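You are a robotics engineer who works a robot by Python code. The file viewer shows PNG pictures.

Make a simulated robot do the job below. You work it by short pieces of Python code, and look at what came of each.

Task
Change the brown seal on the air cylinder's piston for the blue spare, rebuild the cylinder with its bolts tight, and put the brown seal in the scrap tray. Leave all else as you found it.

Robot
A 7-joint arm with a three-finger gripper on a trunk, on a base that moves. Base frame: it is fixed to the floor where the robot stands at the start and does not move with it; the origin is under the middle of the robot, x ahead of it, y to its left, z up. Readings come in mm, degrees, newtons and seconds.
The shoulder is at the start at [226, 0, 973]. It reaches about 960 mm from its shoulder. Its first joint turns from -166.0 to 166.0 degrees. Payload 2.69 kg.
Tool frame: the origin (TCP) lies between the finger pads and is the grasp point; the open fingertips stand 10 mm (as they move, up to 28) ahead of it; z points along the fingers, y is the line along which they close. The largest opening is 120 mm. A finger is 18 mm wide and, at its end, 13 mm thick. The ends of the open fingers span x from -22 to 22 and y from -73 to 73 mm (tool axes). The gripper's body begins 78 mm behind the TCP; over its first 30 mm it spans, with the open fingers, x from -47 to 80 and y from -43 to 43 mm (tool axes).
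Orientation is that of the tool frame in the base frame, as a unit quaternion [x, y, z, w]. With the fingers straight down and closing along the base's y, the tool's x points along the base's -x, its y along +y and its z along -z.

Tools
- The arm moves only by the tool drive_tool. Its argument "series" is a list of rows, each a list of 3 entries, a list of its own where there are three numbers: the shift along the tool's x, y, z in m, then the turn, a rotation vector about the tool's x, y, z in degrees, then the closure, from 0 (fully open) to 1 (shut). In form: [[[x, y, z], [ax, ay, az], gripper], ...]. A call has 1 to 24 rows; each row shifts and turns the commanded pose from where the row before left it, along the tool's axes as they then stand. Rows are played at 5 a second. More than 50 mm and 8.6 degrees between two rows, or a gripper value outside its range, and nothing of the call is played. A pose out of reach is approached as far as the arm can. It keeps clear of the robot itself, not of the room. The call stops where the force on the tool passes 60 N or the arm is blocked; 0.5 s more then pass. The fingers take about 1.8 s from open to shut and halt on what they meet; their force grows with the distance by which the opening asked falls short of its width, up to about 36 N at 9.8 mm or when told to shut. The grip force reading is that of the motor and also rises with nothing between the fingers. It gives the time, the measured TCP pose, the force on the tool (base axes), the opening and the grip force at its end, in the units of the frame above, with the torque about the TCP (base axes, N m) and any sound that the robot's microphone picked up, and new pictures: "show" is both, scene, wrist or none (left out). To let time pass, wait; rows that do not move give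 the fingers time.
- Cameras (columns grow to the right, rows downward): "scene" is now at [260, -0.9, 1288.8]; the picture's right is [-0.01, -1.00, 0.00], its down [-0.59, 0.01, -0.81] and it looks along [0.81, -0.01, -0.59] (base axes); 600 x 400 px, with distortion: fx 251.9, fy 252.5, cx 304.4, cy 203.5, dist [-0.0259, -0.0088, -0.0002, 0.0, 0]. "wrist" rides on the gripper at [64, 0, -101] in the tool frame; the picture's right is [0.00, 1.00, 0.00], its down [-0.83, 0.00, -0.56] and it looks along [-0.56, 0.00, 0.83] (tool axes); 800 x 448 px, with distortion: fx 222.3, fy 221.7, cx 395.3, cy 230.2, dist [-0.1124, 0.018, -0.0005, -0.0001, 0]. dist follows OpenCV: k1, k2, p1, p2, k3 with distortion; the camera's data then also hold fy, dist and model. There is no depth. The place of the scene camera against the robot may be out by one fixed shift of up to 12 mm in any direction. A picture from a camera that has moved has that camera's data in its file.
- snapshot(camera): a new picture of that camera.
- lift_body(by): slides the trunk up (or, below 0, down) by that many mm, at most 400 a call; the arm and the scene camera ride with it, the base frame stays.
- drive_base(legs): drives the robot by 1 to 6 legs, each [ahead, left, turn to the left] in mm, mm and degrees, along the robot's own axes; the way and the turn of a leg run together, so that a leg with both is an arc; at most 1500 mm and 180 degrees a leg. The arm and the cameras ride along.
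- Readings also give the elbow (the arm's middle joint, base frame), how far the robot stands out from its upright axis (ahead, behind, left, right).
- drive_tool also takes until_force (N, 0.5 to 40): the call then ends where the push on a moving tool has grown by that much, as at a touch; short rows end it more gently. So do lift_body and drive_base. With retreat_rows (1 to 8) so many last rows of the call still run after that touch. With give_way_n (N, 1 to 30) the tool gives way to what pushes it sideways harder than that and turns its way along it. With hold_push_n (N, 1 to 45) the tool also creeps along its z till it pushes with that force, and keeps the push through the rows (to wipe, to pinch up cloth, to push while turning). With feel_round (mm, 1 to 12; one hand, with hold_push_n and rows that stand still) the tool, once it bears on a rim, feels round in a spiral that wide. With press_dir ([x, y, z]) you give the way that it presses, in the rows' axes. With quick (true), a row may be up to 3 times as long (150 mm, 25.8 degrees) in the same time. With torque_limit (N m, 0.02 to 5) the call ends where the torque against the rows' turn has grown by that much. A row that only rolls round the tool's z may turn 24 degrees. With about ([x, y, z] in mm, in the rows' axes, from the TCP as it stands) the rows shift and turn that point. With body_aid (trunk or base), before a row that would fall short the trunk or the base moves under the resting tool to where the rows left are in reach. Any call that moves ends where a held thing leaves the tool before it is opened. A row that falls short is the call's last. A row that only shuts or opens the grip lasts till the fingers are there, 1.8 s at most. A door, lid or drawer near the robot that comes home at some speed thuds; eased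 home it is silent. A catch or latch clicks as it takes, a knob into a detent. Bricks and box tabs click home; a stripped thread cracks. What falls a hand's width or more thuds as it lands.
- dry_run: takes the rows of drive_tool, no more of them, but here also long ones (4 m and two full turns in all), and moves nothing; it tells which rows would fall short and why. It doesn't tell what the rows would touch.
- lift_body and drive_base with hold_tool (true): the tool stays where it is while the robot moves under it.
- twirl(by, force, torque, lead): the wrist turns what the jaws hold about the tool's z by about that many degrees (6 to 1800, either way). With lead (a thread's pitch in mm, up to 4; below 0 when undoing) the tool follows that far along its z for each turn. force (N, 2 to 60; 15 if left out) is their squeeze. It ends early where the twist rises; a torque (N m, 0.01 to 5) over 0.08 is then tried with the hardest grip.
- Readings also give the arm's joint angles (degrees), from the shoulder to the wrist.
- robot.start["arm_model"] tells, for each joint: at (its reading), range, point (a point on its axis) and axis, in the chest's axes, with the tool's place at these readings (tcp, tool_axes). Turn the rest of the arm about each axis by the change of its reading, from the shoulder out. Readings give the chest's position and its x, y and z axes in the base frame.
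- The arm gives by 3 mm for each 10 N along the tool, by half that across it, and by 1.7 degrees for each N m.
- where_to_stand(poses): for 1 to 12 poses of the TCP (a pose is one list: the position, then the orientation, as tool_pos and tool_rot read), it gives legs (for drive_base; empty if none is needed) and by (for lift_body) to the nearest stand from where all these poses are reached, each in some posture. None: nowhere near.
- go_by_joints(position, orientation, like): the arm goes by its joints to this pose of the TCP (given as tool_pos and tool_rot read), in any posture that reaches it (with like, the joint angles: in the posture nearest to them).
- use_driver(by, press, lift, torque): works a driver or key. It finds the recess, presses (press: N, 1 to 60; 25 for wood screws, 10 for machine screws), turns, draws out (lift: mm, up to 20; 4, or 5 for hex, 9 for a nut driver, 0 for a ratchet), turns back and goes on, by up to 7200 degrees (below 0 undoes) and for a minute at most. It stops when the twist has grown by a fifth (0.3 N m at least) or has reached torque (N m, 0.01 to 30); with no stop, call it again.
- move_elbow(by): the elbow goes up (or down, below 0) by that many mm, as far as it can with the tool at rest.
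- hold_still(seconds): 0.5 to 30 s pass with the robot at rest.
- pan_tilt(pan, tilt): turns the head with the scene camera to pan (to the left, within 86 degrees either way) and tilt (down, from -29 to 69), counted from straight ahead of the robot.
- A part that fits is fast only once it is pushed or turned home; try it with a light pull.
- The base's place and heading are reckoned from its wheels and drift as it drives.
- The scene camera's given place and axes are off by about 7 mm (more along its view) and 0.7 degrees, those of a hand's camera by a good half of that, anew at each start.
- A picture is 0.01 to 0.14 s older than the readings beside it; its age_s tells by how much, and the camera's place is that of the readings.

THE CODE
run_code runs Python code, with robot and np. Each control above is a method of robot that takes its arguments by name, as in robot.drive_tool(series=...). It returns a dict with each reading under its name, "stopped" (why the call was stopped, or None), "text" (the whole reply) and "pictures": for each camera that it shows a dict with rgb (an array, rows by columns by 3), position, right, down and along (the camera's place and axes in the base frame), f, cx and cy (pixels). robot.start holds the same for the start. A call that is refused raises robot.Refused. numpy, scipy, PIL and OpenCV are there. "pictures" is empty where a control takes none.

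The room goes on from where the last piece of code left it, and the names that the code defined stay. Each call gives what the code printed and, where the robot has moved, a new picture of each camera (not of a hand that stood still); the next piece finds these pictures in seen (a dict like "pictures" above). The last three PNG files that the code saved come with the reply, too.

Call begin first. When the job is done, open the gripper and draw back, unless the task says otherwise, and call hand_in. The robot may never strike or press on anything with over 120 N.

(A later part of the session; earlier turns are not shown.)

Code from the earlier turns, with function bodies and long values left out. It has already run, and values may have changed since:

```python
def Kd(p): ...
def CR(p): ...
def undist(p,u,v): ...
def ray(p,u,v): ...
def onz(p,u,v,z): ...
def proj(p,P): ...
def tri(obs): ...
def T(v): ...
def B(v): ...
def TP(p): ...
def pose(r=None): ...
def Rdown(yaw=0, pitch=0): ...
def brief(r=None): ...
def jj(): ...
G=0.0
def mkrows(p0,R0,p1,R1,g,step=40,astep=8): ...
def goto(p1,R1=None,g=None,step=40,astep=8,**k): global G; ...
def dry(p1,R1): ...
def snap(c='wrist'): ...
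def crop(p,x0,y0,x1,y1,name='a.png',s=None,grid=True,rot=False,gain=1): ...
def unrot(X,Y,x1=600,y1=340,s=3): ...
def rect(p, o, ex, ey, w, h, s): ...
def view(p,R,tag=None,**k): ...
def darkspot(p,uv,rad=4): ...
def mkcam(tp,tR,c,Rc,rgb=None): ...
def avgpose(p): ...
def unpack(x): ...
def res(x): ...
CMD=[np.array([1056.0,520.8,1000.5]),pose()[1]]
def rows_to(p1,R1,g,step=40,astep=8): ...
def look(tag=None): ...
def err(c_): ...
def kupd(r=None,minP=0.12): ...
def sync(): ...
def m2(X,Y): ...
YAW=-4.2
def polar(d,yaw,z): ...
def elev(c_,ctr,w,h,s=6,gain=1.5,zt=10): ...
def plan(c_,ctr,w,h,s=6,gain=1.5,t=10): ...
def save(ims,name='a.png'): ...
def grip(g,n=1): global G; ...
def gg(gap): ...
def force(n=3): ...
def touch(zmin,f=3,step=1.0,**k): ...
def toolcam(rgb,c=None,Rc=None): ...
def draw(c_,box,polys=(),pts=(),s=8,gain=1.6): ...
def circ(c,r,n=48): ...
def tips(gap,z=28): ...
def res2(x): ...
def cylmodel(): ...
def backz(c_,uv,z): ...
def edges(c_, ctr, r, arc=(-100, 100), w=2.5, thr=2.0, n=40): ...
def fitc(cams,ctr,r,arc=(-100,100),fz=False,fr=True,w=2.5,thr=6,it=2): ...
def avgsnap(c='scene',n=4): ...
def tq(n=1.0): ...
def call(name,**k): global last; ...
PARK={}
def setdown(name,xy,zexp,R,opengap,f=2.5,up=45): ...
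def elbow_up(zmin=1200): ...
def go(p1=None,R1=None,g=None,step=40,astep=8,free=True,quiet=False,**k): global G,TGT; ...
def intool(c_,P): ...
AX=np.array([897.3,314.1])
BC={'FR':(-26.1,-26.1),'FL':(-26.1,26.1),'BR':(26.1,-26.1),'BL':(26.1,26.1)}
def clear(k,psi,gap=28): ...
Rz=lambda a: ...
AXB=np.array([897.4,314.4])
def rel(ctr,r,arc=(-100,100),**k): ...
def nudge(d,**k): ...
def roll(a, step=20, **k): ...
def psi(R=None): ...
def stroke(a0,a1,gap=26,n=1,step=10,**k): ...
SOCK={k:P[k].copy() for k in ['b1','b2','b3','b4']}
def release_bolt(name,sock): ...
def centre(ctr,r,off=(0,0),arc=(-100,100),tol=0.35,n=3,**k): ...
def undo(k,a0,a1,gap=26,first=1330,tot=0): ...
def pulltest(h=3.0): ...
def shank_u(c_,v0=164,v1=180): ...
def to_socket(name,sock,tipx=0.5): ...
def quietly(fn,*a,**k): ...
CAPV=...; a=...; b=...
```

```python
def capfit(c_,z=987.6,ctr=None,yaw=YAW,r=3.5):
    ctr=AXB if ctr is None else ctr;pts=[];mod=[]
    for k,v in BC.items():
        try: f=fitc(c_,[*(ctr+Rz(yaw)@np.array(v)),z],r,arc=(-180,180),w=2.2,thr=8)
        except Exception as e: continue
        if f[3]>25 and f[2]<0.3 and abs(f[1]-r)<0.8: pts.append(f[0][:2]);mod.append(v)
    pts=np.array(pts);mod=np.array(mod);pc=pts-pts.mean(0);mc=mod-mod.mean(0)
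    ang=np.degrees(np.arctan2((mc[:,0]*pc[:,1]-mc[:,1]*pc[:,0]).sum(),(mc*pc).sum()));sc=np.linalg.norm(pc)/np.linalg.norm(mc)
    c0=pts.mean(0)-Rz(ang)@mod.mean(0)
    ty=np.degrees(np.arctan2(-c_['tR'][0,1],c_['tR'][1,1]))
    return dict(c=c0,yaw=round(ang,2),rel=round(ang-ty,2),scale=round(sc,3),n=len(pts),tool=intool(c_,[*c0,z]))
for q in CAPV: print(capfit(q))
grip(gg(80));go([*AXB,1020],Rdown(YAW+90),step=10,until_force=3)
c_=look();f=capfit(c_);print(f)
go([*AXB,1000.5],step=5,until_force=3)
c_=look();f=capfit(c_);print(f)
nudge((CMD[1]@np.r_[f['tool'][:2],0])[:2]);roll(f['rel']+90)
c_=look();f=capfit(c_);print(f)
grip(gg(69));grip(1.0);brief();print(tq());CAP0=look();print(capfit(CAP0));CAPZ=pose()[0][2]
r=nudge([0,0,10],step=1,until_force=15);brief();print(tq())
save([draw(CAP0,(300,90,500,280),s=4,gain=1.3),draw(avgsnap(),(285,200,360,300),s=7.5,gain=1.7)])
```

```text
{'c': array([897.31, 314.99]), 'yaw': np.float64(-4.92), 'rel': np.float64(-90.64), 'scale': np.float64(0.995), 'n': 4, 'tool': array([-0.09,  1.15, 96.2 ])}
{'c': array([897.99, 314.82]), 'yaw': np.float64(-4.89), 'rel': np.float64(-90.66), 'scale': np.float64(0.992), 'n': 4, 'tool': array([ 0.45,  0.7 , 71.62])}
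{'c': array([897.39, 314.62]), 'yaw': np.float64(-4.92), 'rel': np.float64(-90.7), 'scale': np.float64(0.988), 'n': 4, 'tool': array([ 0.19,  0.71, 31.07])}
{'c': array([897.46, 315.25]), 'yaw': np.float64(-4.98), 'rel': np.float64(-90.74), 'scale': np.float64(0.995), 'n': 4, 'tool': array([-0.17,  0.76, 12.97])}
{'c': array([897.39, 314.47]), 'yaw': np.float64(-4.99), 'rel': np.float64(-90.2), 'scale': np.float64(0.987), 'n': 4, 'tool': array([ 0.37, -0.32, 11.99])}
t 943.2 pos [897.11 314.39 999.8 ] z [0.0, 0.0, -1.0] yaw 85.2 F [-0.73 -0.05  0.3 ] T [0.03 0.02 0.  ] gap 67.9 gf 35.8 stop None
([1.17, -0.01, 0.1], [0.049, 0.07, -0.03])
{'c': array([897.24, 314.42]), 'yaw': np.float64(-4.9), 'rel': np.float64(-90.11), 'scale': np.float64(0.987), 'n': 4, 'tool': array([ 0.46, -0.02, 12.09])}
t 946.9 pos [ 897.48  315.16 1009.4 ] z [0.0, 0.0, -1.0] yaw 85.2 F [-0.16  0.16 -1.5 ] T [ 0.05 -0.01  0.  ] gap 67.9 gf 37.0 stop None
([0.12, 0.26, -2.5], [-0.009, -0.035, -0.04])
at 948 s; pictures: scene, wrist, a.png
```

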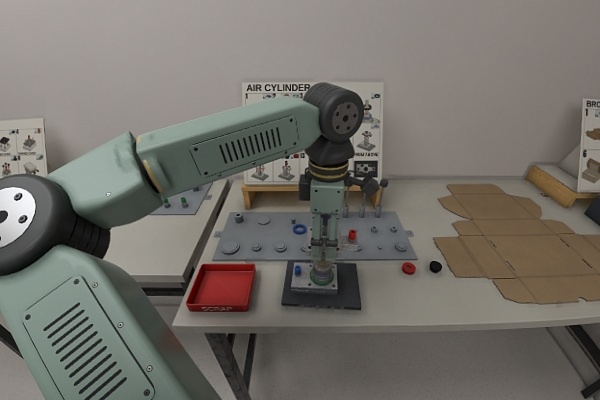

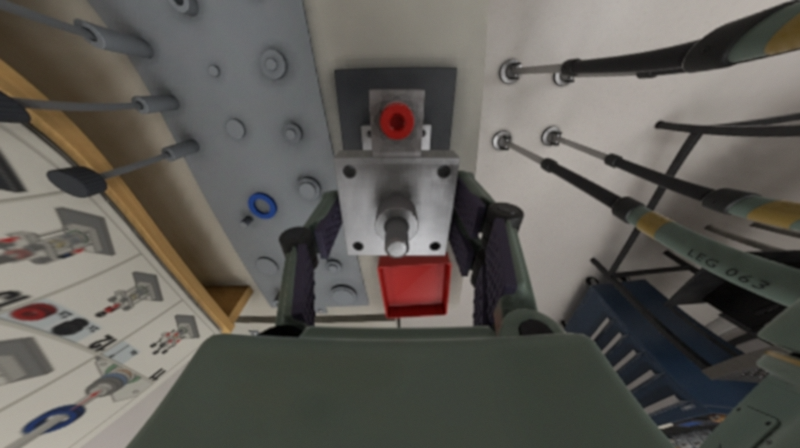

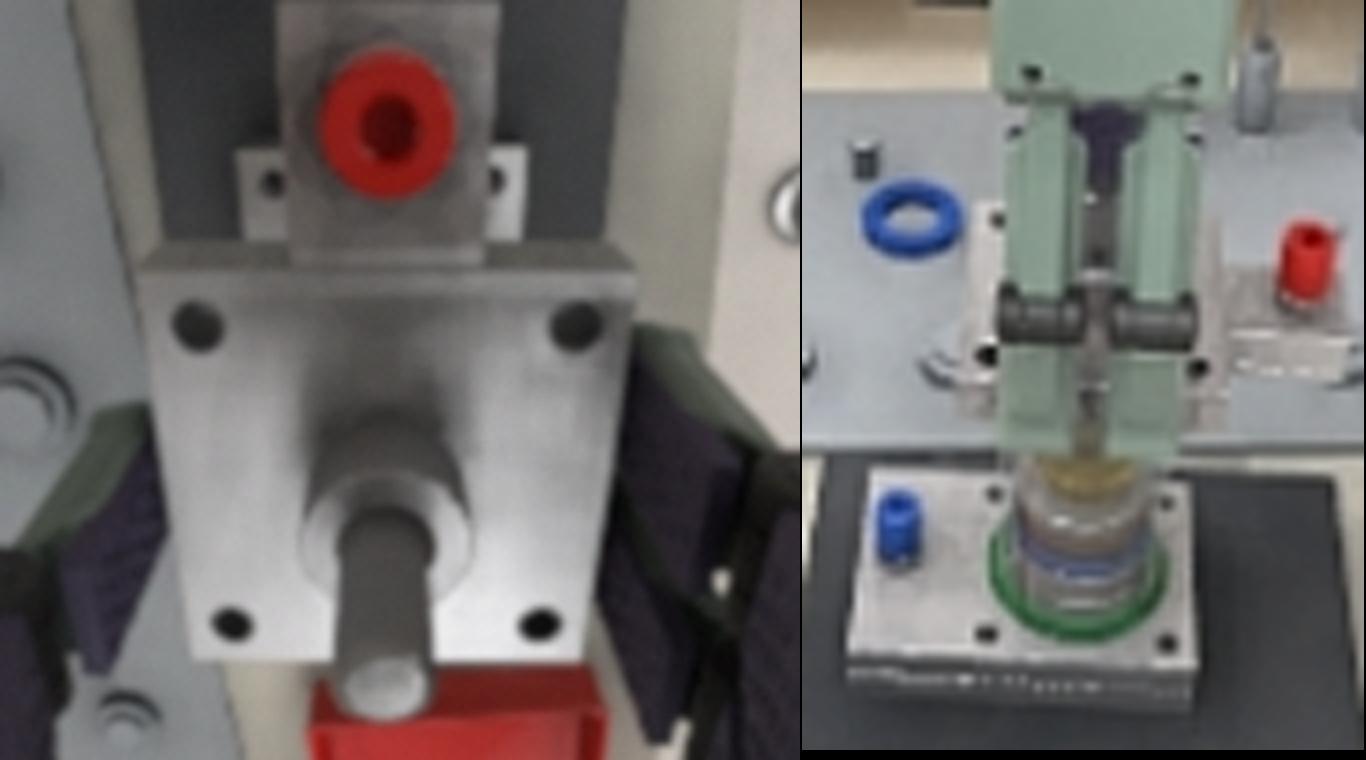

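```python
r=nudge([0,0,35],step=2.5,until_force=3);brief();m=avgsnap(n=2)
if not r['stopped']: r=nudge([0,0,45],step=2.5,until_force=3);brief()
print(tq());CAP1=look();print(capfit(CAP1,z=CAP1['tp'][2]-12.1))
save([draw(m,(285,150,360,300),s=6,gain=1.7),draw(avgsnap(n=2),(285,150,360,300),s=6,gain=1.7)])
```

```text
t 951.2 pos [ 897.9   314.25 1044.8 ] z [0.0, 0.0, -1.0] yaw 85.2 F [ 0.   0.  -2.2] T [ 0.02 -0.03  0.  ] gap 67.9 gf 36.4 stop None
t 955.3 pos [ 896.86  316.   1089.6 ] z [0.001, 0.002, -1.0] yaw 85.2 F [-1.04 -0.37 -2.9 ] T [0.07 0.01 0.05] gap 67.9 gf 36.1 stop None
([-0.13, 0.06, -2.5], [0.007, -0.019, -0.01])
{'c': array([897.3 , 315.31]), 'yaw': np.float64(-4.96), 'rel': np.float64(-90.16), 'scale': np.float64(0.987), 'n': 4, 'tool': array([ 0.42,  0.02, 12.1 ])}
at 957 s; pictures: scene, wrist, a.png
```

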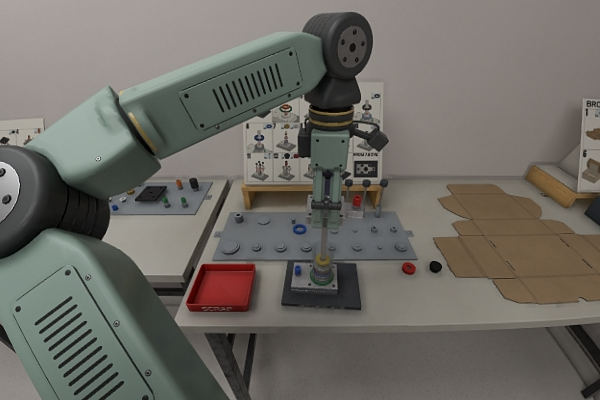

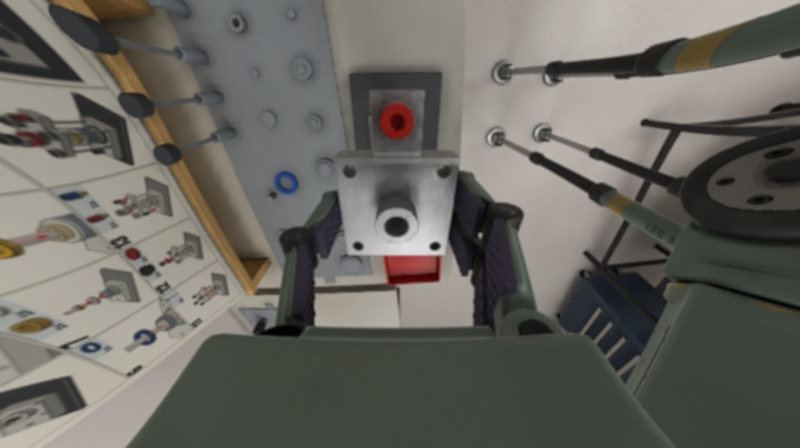

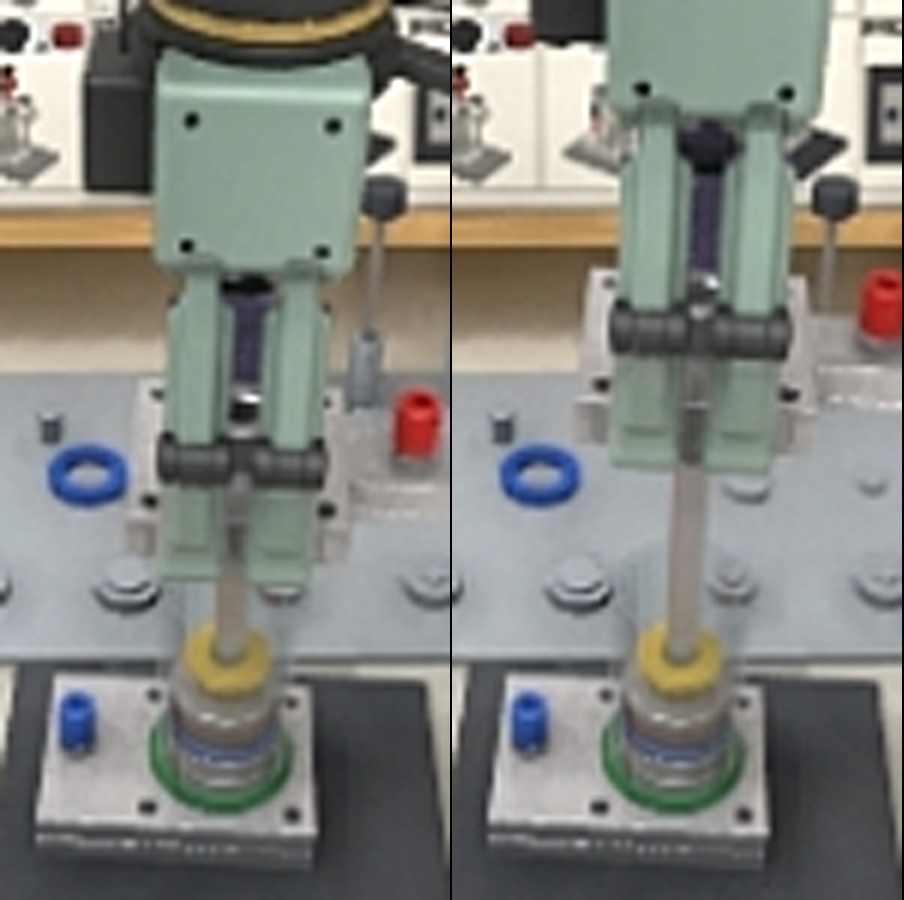

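```python
RCAP=Rdown(85.2)
nudge([0,0,12]);go([865,165,1100],RCAP);go([865,165,950],RCAP);elbow_up(1190)
setdown('cap',[865,165],885,RCAP,82,up=60);jj()
d=PARK['cap']
for k in ['held','open','above']: print(capfit(d[k],z=d['held']['tp'][2]-12.1,ctr=np.array([865,165.]),yaw=-4.9))
```

```text
STOP stopped in row 9: the force on the tool changed by as much as was asked; the commanded pose now lies on the ro
down [865.08 165.78 883.4 ] ([-1.17, 0.01, -2.1], [0.032, 0.001, 0.01])
   j [-34.4, 108.8, 77.6, 118.0, 67.3, 91.8, 8.8] elbow [ 808.78  523.4  1155.1 ] trunk [-611.0, 2.0]
{'c': array([865.52, 166.28]), 'yaw': np.float64(-5.03), 'rel': np.float64(-90.16), 'scale': np.float64(0.988), 'n': 4, 'tool': array([ 0.46, -0.01, 12.1 ])}
{'c': array([865. , 165.8]), 'yaw': np.float64(-5.0), 'rel': np.float64(-90.21), 'scale': np.float64(0.985), 'n': 4, 'tool': array([ 0.46, -0.97, 11.91])}
{'c': array([865.39, 166.16]), 'yaw': np.float64(-4.87), 'rel': np.float64(-90.1), 'scale': np.float64(0.989), 'n': 4, 'tool': array([ 0.76, -1.24, 72.15])}
at 969 s; pictures: scene, wrist
```

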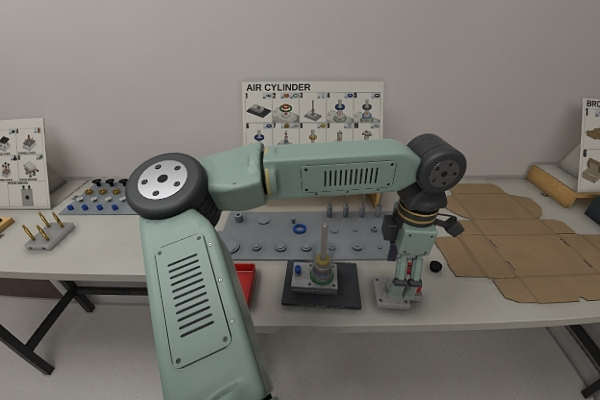

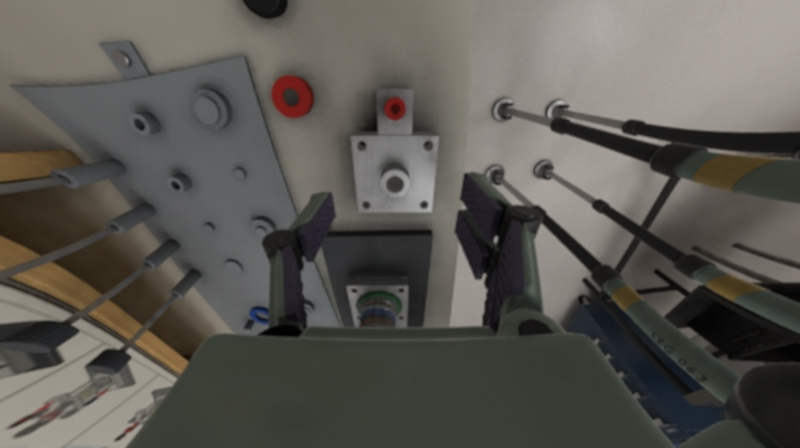

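```python
go([865,165,1090]);go([*AX,1090],Rdown(YAW),g=gg(66));a=look()
go([*AX,1030],step=15,until_force=3);b=look()
go([*AX,1005],step=10,until_force=3);c_=look()
TUBEV=[a,b,c_]
print('yellow',fitc([a,b,c_],[*AX,941],14,arc=[(-130,-50),(50,130)],fz=True))
print('green',fitc([a,b,c_],[*AX,883],26,arc=[(-180,-70),(70,180)],fz=True))
save([draw(q,(340,115,455,275),[circ([*AX,971],23)],s=6.5,gain=1.5) for q in [b,c_]])
```

```text
yellow (array([895.67, 314.43, 942.51]), 14.37, 0.41, 240)
green (array([897.38, 314.24, 886.82]), 26.97, 0.35, 232)
at 979 s; pictures: scene, wrist, a.png
```

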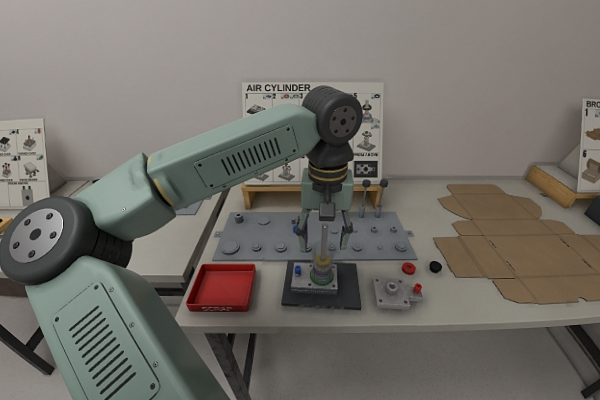

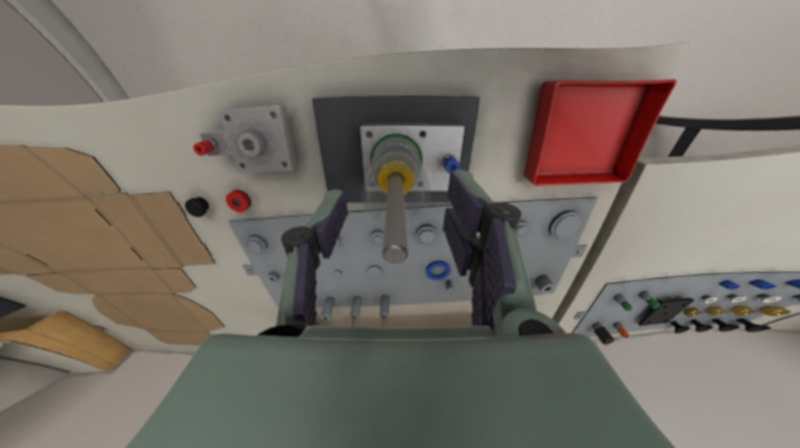

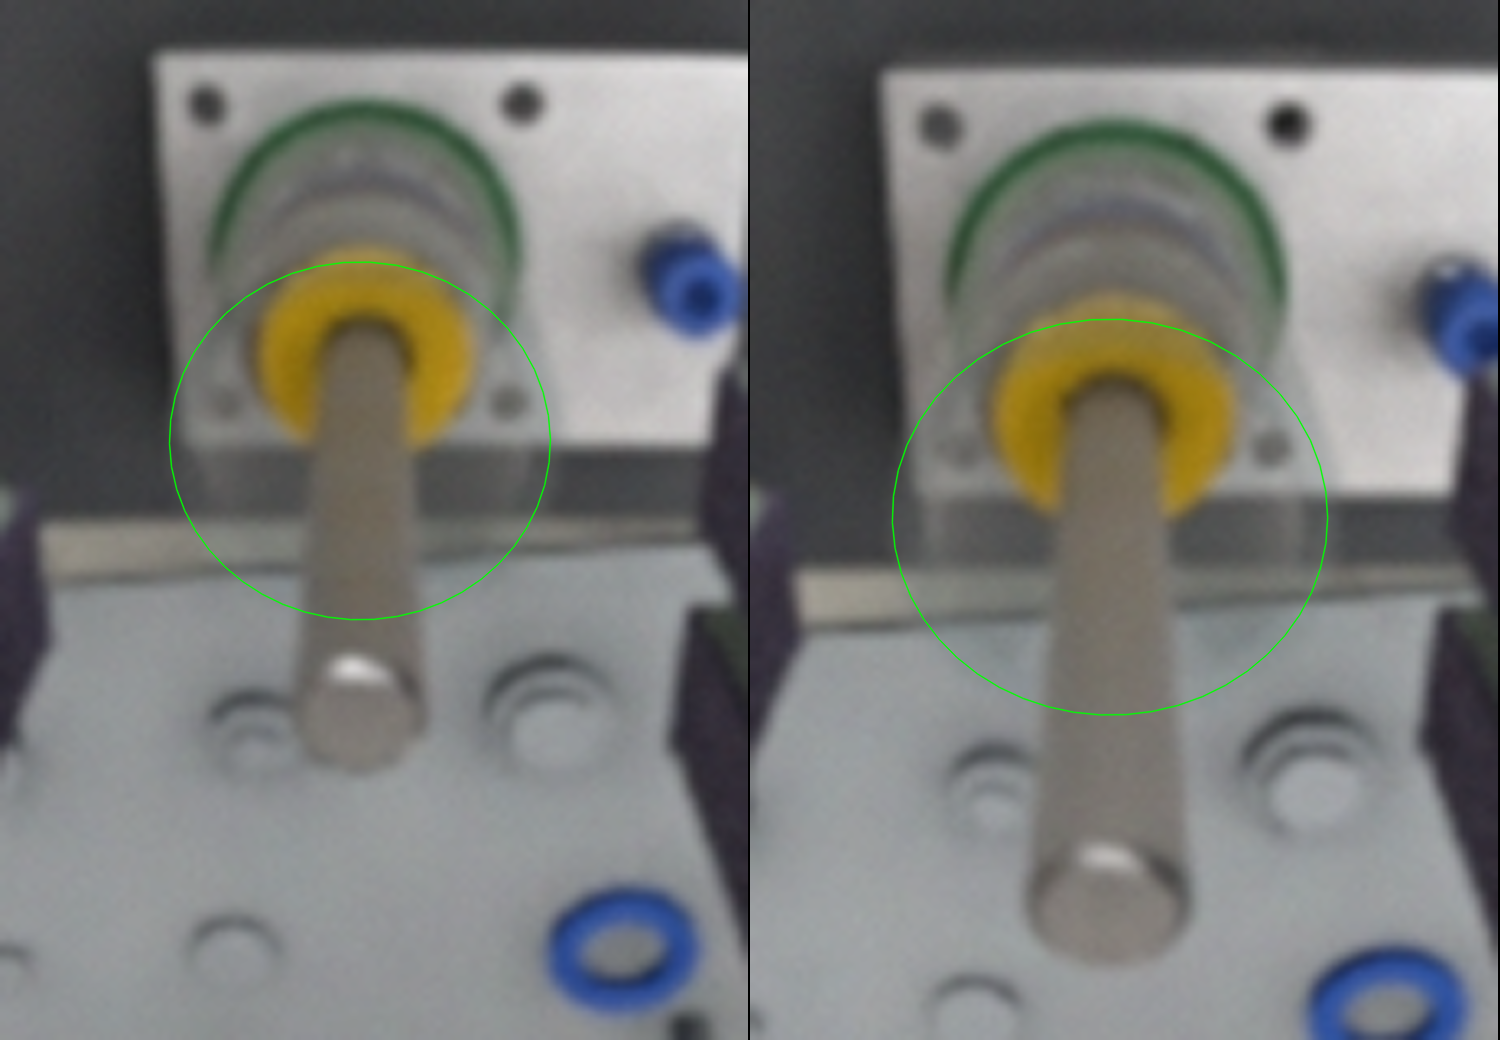

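```python
def basefit(c_,z=882.5): return capfit(c_,z=z,r=2.9)
for q in TUBEV:
    print(basefit(q))
go([*AX,980],step=6,until_force=3);c_=look();f=basefit(c_);print(f)
nudge((CMD[1]@np.r_[f['tool'][:2]-[0,0.2],0])[:2]);c_=look();print(basefit(c_))
grip(gg(50));grip(gg(39),2);brief();print(tq());TUBE0=look();print(basefit(TUBE0));TUBEZ=pose()[0][2]
r=nudge([0,0,10],step=1,until_force=12);brief();print(tq())
save([draw(TUBE0,(320,110,480,300),s=4,gain=1.3),draw(avgsnap(n=2),(285,200,360,300),s=7.5,gain=1.7)])
```

```text
{'c': array([898.11, 313.9 ]), 'yaw': np.float64(-3.85), 'rel': np.float64(0.58), 'scale': np.float64(1.002), 'n': 3, 'tool': array([ -0.08,   0.02, 206.01])}
{'c': array([897.08, 314.57]), 'yaw': np.float64(-4.27), 'rel': np.float64(0.07), 'scale': np.float64(0.996), 'n': 3, 'tool': array([ -0.45,  -0.35, 147.63])}
{'c': array([898.04, 314.46]), 'yaw': np.float64(-4.08), 'rel': np.float64(0.29), 'scale': np.float64(0.997), 'n': 3, 'tool': array([  0.47,  -0.26, 122.68])}
{'c': array([897.64, 314.31]), 'yaw': np.float64(-4.15), 'rel': np.float64(0.25), 'scale': np.float64(0.993), 'n': 3, 'tool': array([ 0.41, -0.01, 97.27])}
{'c': array([897.61, 314.3 ]), 'yaw': np.float64(-4.32), 'rel': np.float64(0.09), 'scale': np.float64(0.994), 'n': 3, 'tool': array([ 0.45, -0.09, 97.32])}
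t 984.0 pos [898.09 314.32 979.4 ] z [0.007, -0.005, -1.0] yaw -4.4 F [-0.01  0.32 -0.3 ] T [ 0.03  0.01 -0.01] gap 47.1 gf 21.4 stop None
([0.19, -0.25, -0.6], [0.0, 0.0, 0.01])
{'c': array([897.7 , 314.17]), 'yaw': np.float64(-4.31), 'rel': np.float64(0.1), 'scale': np.float64(0.99), 'n': 3, 'tool': array([ 0.51, -0.07, 97.28])}
t 988.0 pos [898.14 313.59 989.9 ] z [0.007, -0.005, -1.0] yaw -4.4 F [ 0.09  0.03 -0.3 ] T [-0.    0.03 -0.02] gap 47.1 gf 21.5 stop None
([0.59, -1.06, -0.9], [-0.003, 0.009, -0.02])
at 989 s; pictures: scene, wrist, a.png
```

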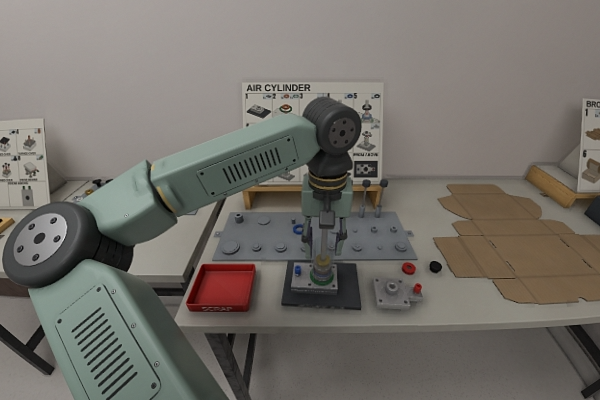

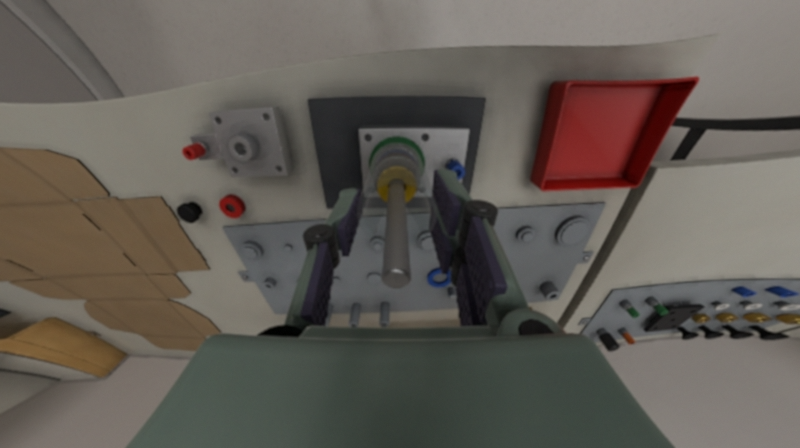

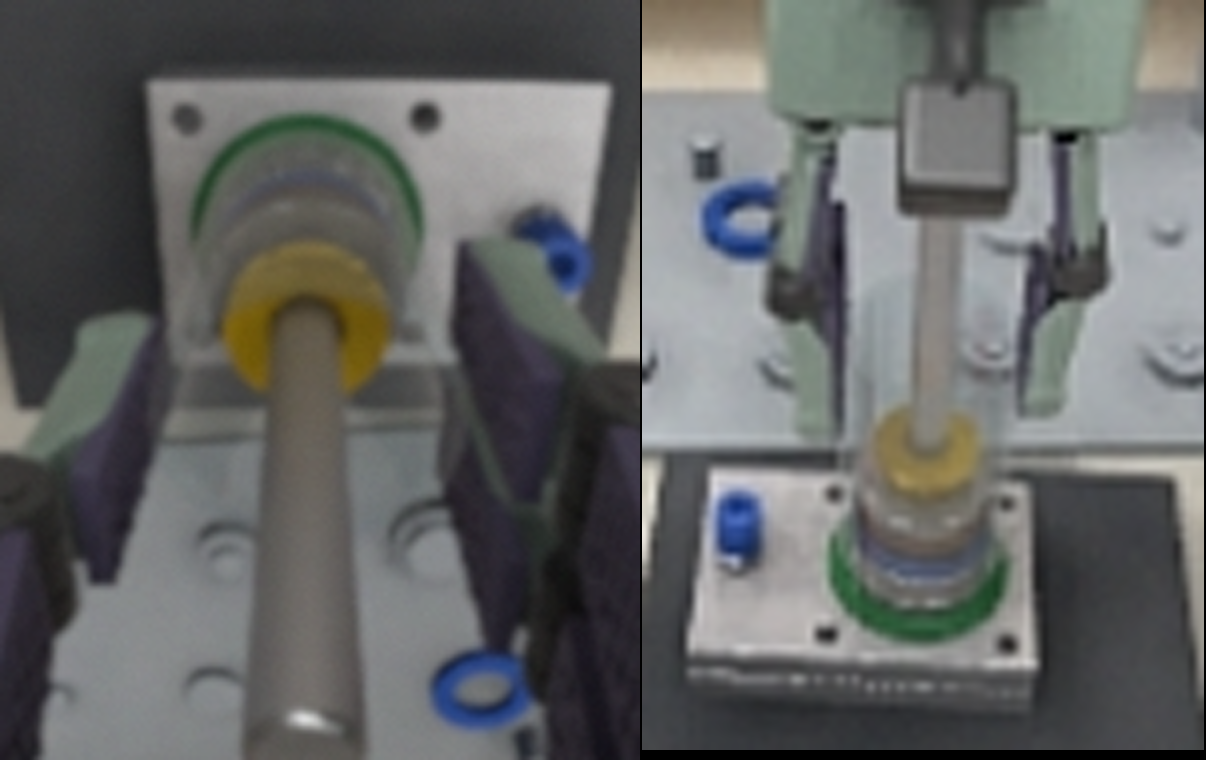

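```python
r=nudge([0,0,40],step=2.5,until_force=2.5);brief();print(tq());m=avgsnap(n=2)
if not r['stopped']: r=nudge([0,0,115],step=6,until_force=3);brief();jj()
print(basefit(look()))
save([draw(m,(285,150,360,300),s=6,gain=1.7),draw(avgsnap(n=2),(285,150,360,300),s=6,gain=1.7)])
```

```text
t 992.5 pos [ 896.99  313.82 1030.3 ] z [0.007, -0.005, -1.0] yaw -4.4 F [-0.66 -0.23 -0.1 ] T [-0.02 -0.01  0.03] gap 47.1 gf 21.6 stop None
([0.06, 0.13, 0.3], [0.0, 0.0, 0.02])
t 998.5 pos [ 897.33  314.37 1143.9 ] z [0.007, -0.005, -1.0] yaw -4.4 F [-0.18 -0.38 -0.9 ] T [0.03 0.   0.01] gap 47.1 gf 21.2 stop None
   j [-51.3, 115.9, 56.2, 99.1, 55.8, 114.8, 120.8] elbow [ 731.07  587.96 1211.2 ] trunk [-611.0, 2.0]
{'c': array([898.18, 313.85]), 'yaw': np.float64(-4.3), 'rel': np.float64(0.12), 'scale': np.float64(0.996), 'n': 4, 'tool': array([  1.5 ,   0.35, 261.34])}
at 999 s; pictures: scene, wrist, a.png
```

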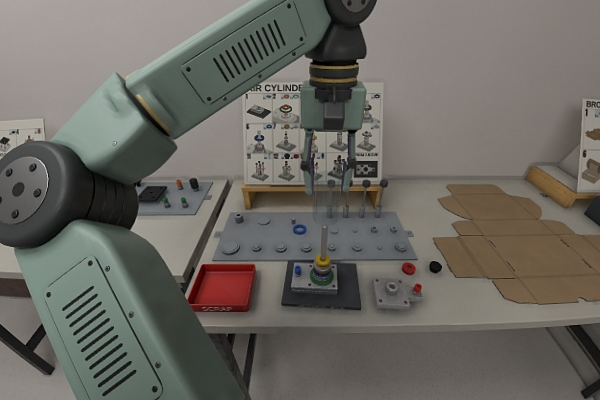

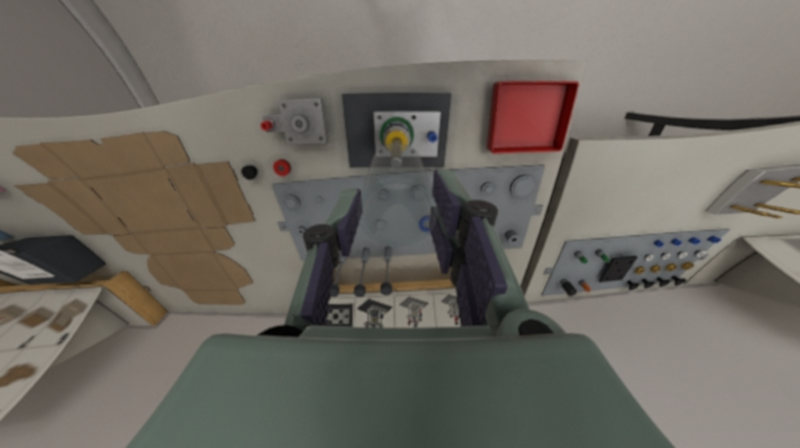

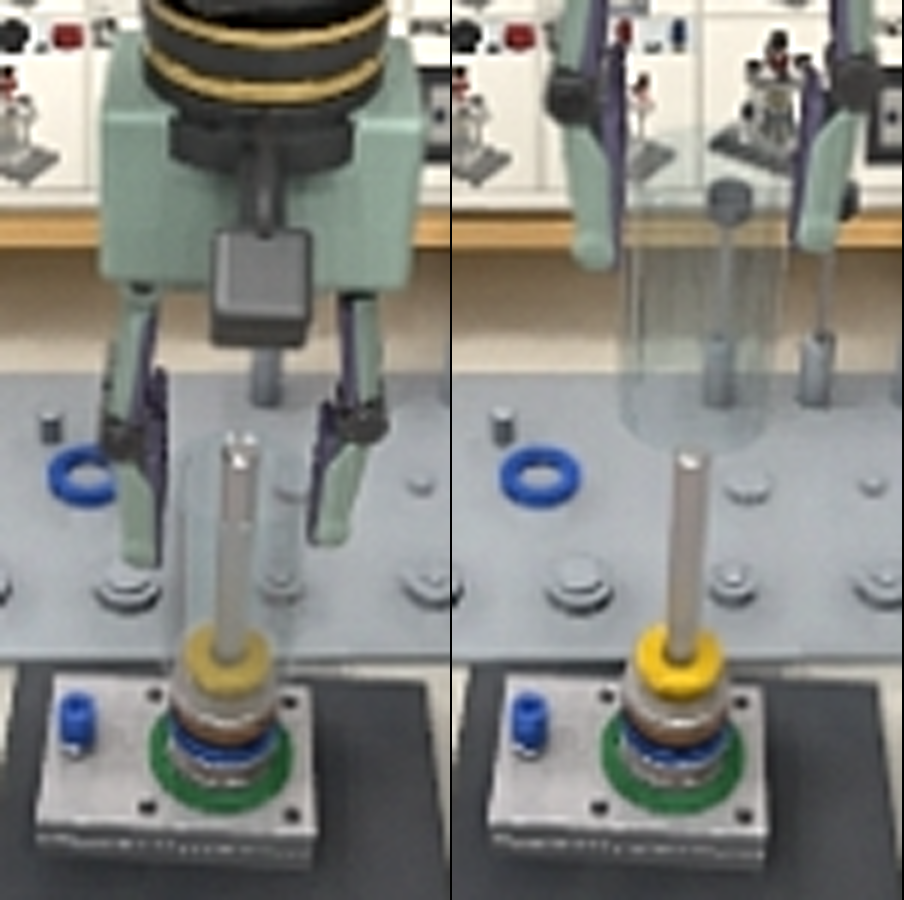

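```python
go([990,430,1140],Rdown(YAW));go([1073,530,1020],Rdown(YAW))
setdown('tube',[1073,530],945.5,Rdown(YAW),64,up=50);jj()
go([1060,520,1090]);go(polar(80,35,1090),Rdown(35,10),g=0);go(polar(55,35,1030),Rdown(35,35));
print(robot.dry_run(series=mkrows(CMD[0],CMD[1],polar(50,40,945),Rdown(40,35),G))['text'])
```

```text
STOP stopped in row 9: the force on the tool changed by as much as was asked; the commanded pose now lies on the ro
down [1072.3   530.57  946.3 ] ([-0.32, -0.01, -0.3], [0.013, -0.006, -0.02])
   j [-54.6, 103.9, 77.4, 72.9, 80.0, 105.9, 162.7] elbow [ 736.75  622.54 1128.3 ] trunk [-610.0, 3.0]
every row is in reach
at 1015 s; pictures: scene, wrist
```

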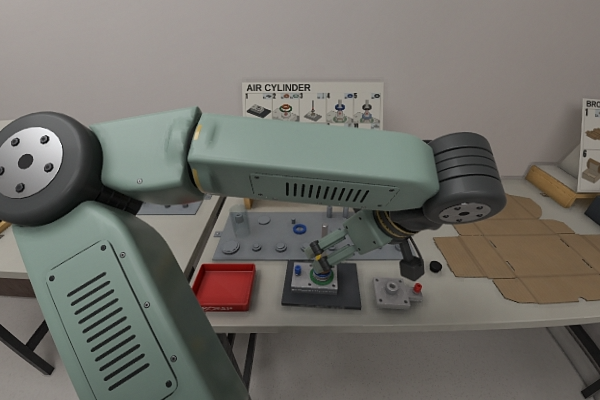

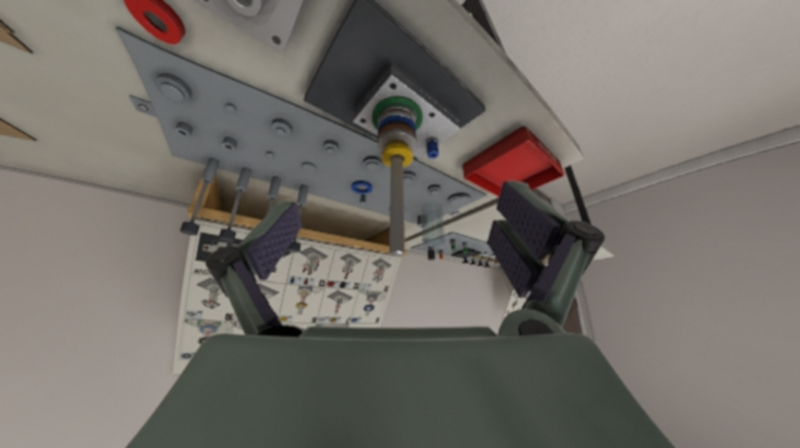

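```python
def sideview():
    go(polar(40,40,985),Rdown(40,35),until_force=4);a=look()
    go(polar(38,42,932),Rdown(42,36),step=10,until_force=4);b=look();jj()
    return a,b
PS0=sideview()
save([elev(q,[*AX,922],70,100,10,gain=1.6,zt=5) for q in PS0])
```

```text
j [-42.6, 116.8, 81.5, 139.2, 89.9, 102.4, 42.0] elbow [ 768.64  550.77 1200.3 ] trunk [-610.0, 3.0]
at 1021 s; pictures: scene, wrist, a.png
```

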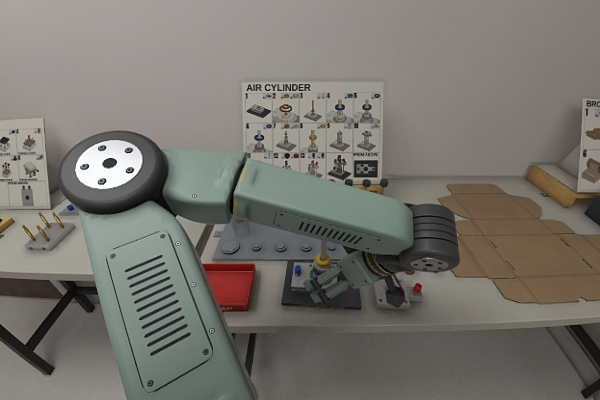

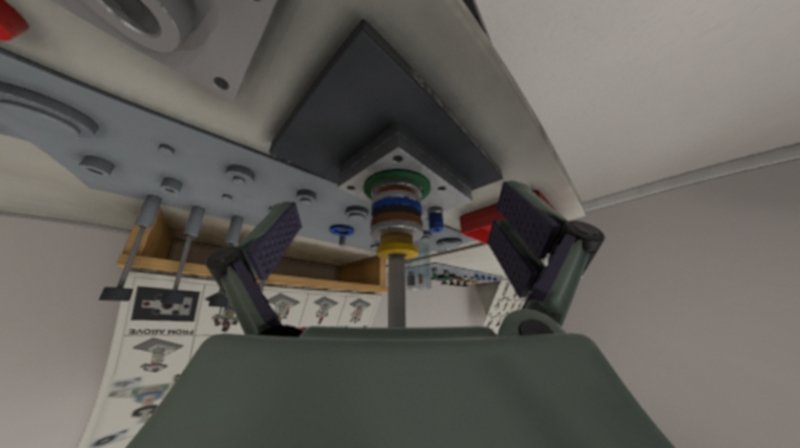

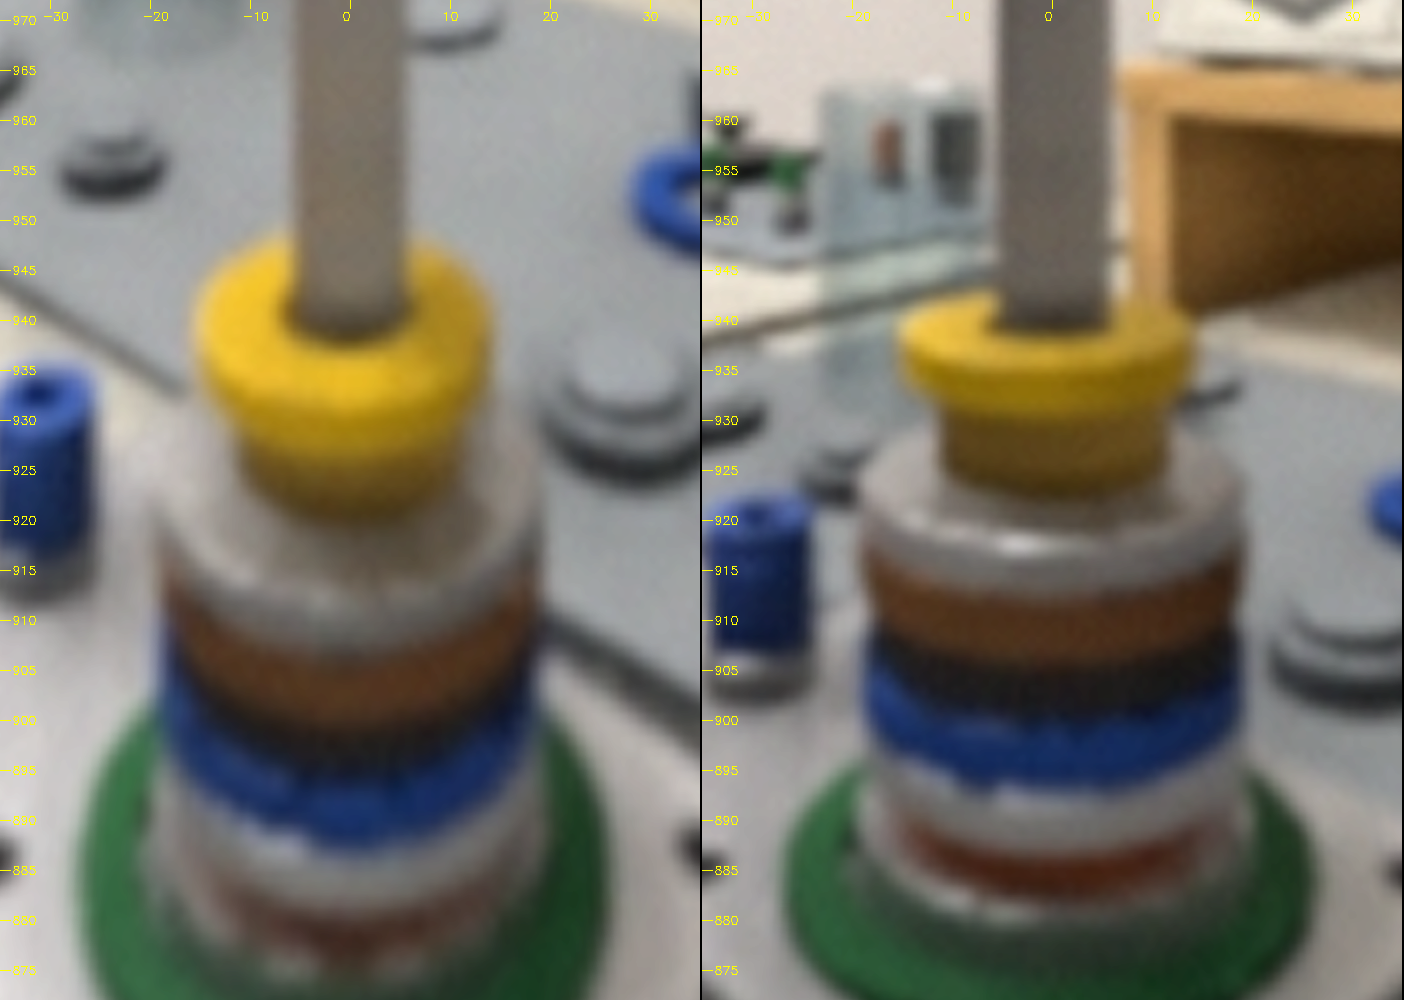

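```python
def truez(q,zapp,r):
    D_=np.linalg.norm(q['position'][:2]-AX);zc=q['position'][2];return round(zc-(zc-zapp)*(D_-r)/D_,1)
for n,za,zb,r_ in [('yellow top',935.5,931.5,15),('yellow bot',930.3,926.2,15),('brass bot',922.3,919.5,11.5),('washer top',918,911.5,19),('washer bot',913,906.3,19),('brown bot',905.7,899,19),('black bot',899.7,893.3,18.5),('blue bot',892.8,886.5,19),('flange bot',886.5,881,19)]:
    print(n,truez(PS0[1],za,r_),truez(PS0[0],zb,r_))
print(PS0[1]['position'])
go(polar(45,40,1000),Rdown(40,35));go(polar(60,35,1090),Rdown(35,15));go([*AX,1090],Rdown(YAW),g=gg(44));jj()
```

```text
yellow top 939.6 941.4
yellow bot 934.9 936.6
brass bot 926.4 928.0
washer top 925.4 926.5
washer bot 921.0 922.0
brown bot 914.6 915.6
black bot 909.1 910.1
blue bot 903.3 904.6
flange bot 897.8 899.8
[783.62 211.56 977.52]
   j [-52.2, 110.9, 59.0, 106.1, 59.1, 111.3, 118.6] elbow [ 737.88  602.57 1179.3 ] trunk [-610.0, 3.0]
at 1025 s; pictures: scene, wrist
```

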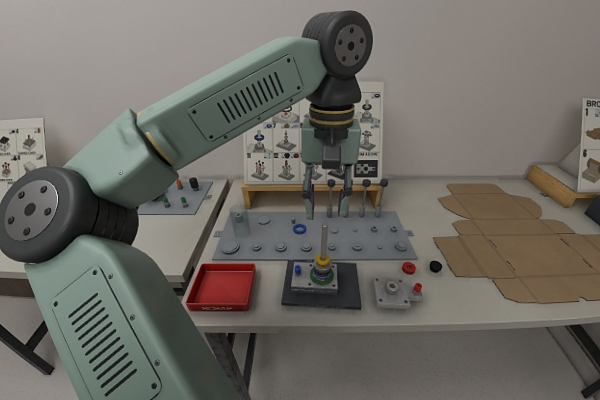

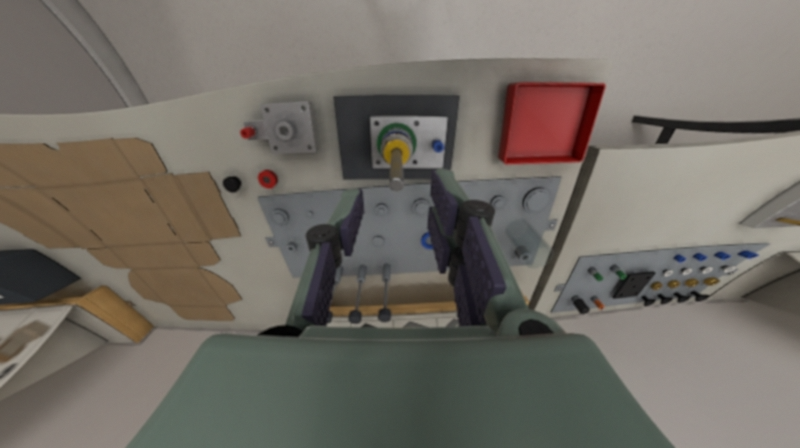

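```python
go([*AX,1000],Rdown(YAW),g=gg(48),step=15,until_force=3);c_=look();f=basefit(c_);print(f)
nudge((CMD[1]@np.r_[f['tool'][:2]-[0.4,0],0])[:2])
r=nudge([0,0,968-CMD[0][2]],step=6,until_force=3)
r=nudge([0,0,940-CMD[0][2]],step=1,until_force=2.5);brief();print(tq());c_=look();print(basefit(c_))
save([draw(c_,(320,110,480,345),s=4,gain=1.5),draw(avgsnap(n=2),(280,170,370,300),s=7,gain=1.7)])
```

```text
{'c': array([897.15, 314.01]), 'yaw': np.float64(-4.25), 'rel': np.float64(-0.04), 'scale': np.float64(0.998), 'n': 4, 'tool': array([ -0.39,   0.2 , 116.9 ])}
STOP stopped in row 13: the force on the tool changed by as much as was asked; the commanded pose now lies on the r
t 1034.7 pos [897.81 314.22 957.  ] z [-0.002, -0.0, -1.0] yaw -4.3 F [0.22 0.29 0.  ] T [-0.01  0.01 -0.01] gap 48.0 gf 0.0 stop stopped in row 13: the force on the tool changed by as much as was asked; the commanded pose now lies on the row's line, as far along as the tool got
([0.48, -0.15, 0.3], [0.032, 0.001, 0.03])
{'c': array([897.88, 314.88]), 'yaw': np.float64(-3.83), 'rel': np.float64(0.4), 'scale': np.float64(1.0), 'n': 4, 'tool': array([-0.16,  0.2 , 74.39])}
at 1036 s; pictures: scene, wrist, a.png
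```

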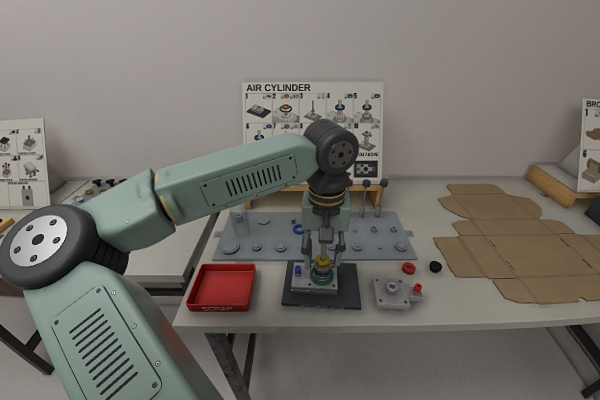

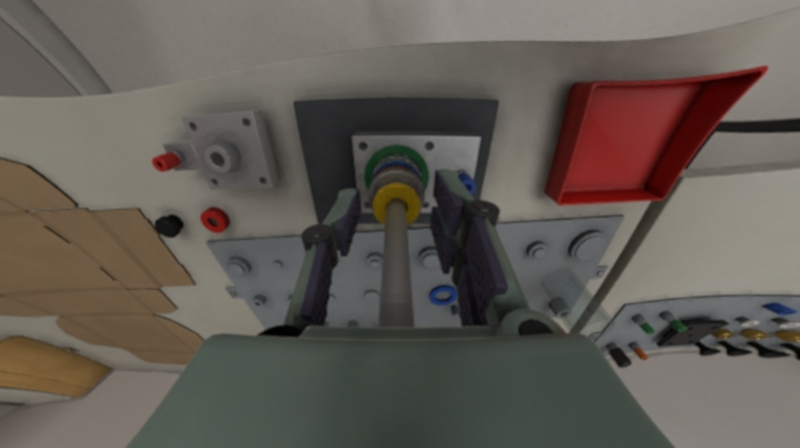

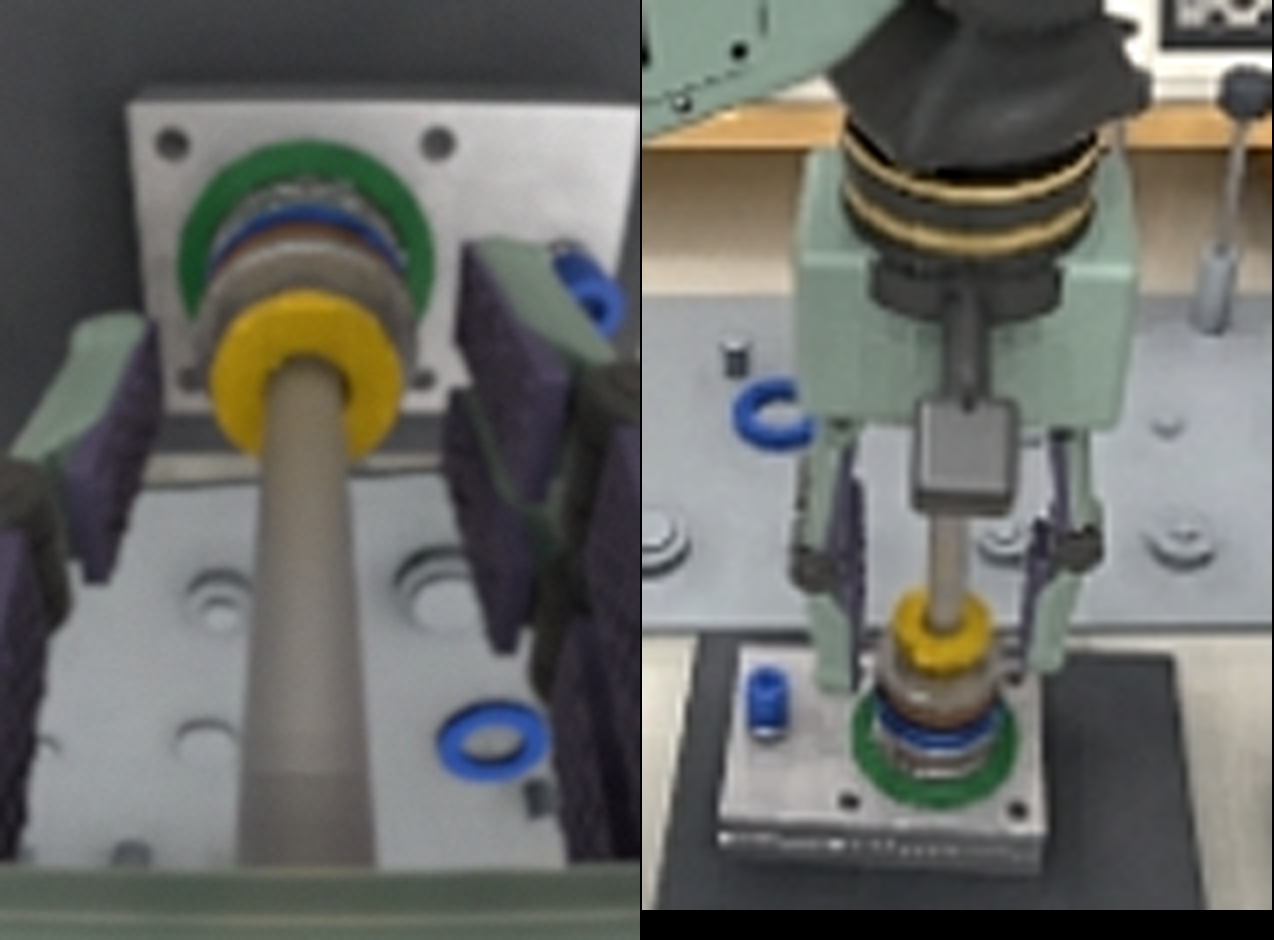

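```python
nudge([0,0,965.6-CMD[0][2]],step=3);grip(gg(38))
YARC=[(-140,-45),(45,140)]
c_,f,t=centre([*AX,940.5],15,off=(0,0.25),arc=YARC,n=2)
grip(gg(33));grip(gg(24),2);brief();print(tq());Y0=look();f=fitc(Y0,[*AX,940.5],15,arc=YARC);print(f,intool(Y0,f[0]),basefit(Y0))
r=nudge([0,0,10],step=1,until_force=4);brief();print(tq());Y1=look()
save([draw(q,(340,130,460,260),s=5,gain=1.5) for q in [Y0,Y1]]+[draw(avgsnap(n=2),(290,225,355,300),s=8,gain=1.7)])
```

```text
centre (array([896.53, 314.47, 940.5 ]), 14.92, 0.32, 80) tool [ 1.85 -0.29 24.92]
  centre (array([896.72, 314.64, 940.5 ]), 14.9, 0.24, 80) tool [-0.18 -0.04 25.59]
t 1040.9 pos [896.83 313.98 966.4 ] z [-0.002, -0.0, -1.0] yaw -4.3 F [-0.23 -1.14  0.8 ] T [-0.04  0.02  0.02] gap 29.2 gf 15.2 stop None
([0.61, -0.53, -0.2], [-0.029, 0.022, 0.0])
(array([896.58, 315.03, 940.5 ]), 15.0, 0.26, 80) [ 0.02  0.43 25.54] {'c': array([898.24, 314.35]), 'yaw': np.float64(-4.31), 'rel': np.float64(-0.01), 'scale': np.float64(1.009), 'n': 2, 'tool': array([-1.78, -0.09, 83.54])}
t 1044.9 pos [896.05 313.81 974.8 ] z [-0.002, -0.0, -1.0] yaw -4.3 F [-0.01  0.63 -0.3 ] T [ 0.02  0.01 -0.02] gap 29.2 gf 15.7 stop None
([-0.25, -0.19, 0.7], [-0.003, 0.009, -0.01])
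at 1046 s; pictures: scene, wrist, a.png
```

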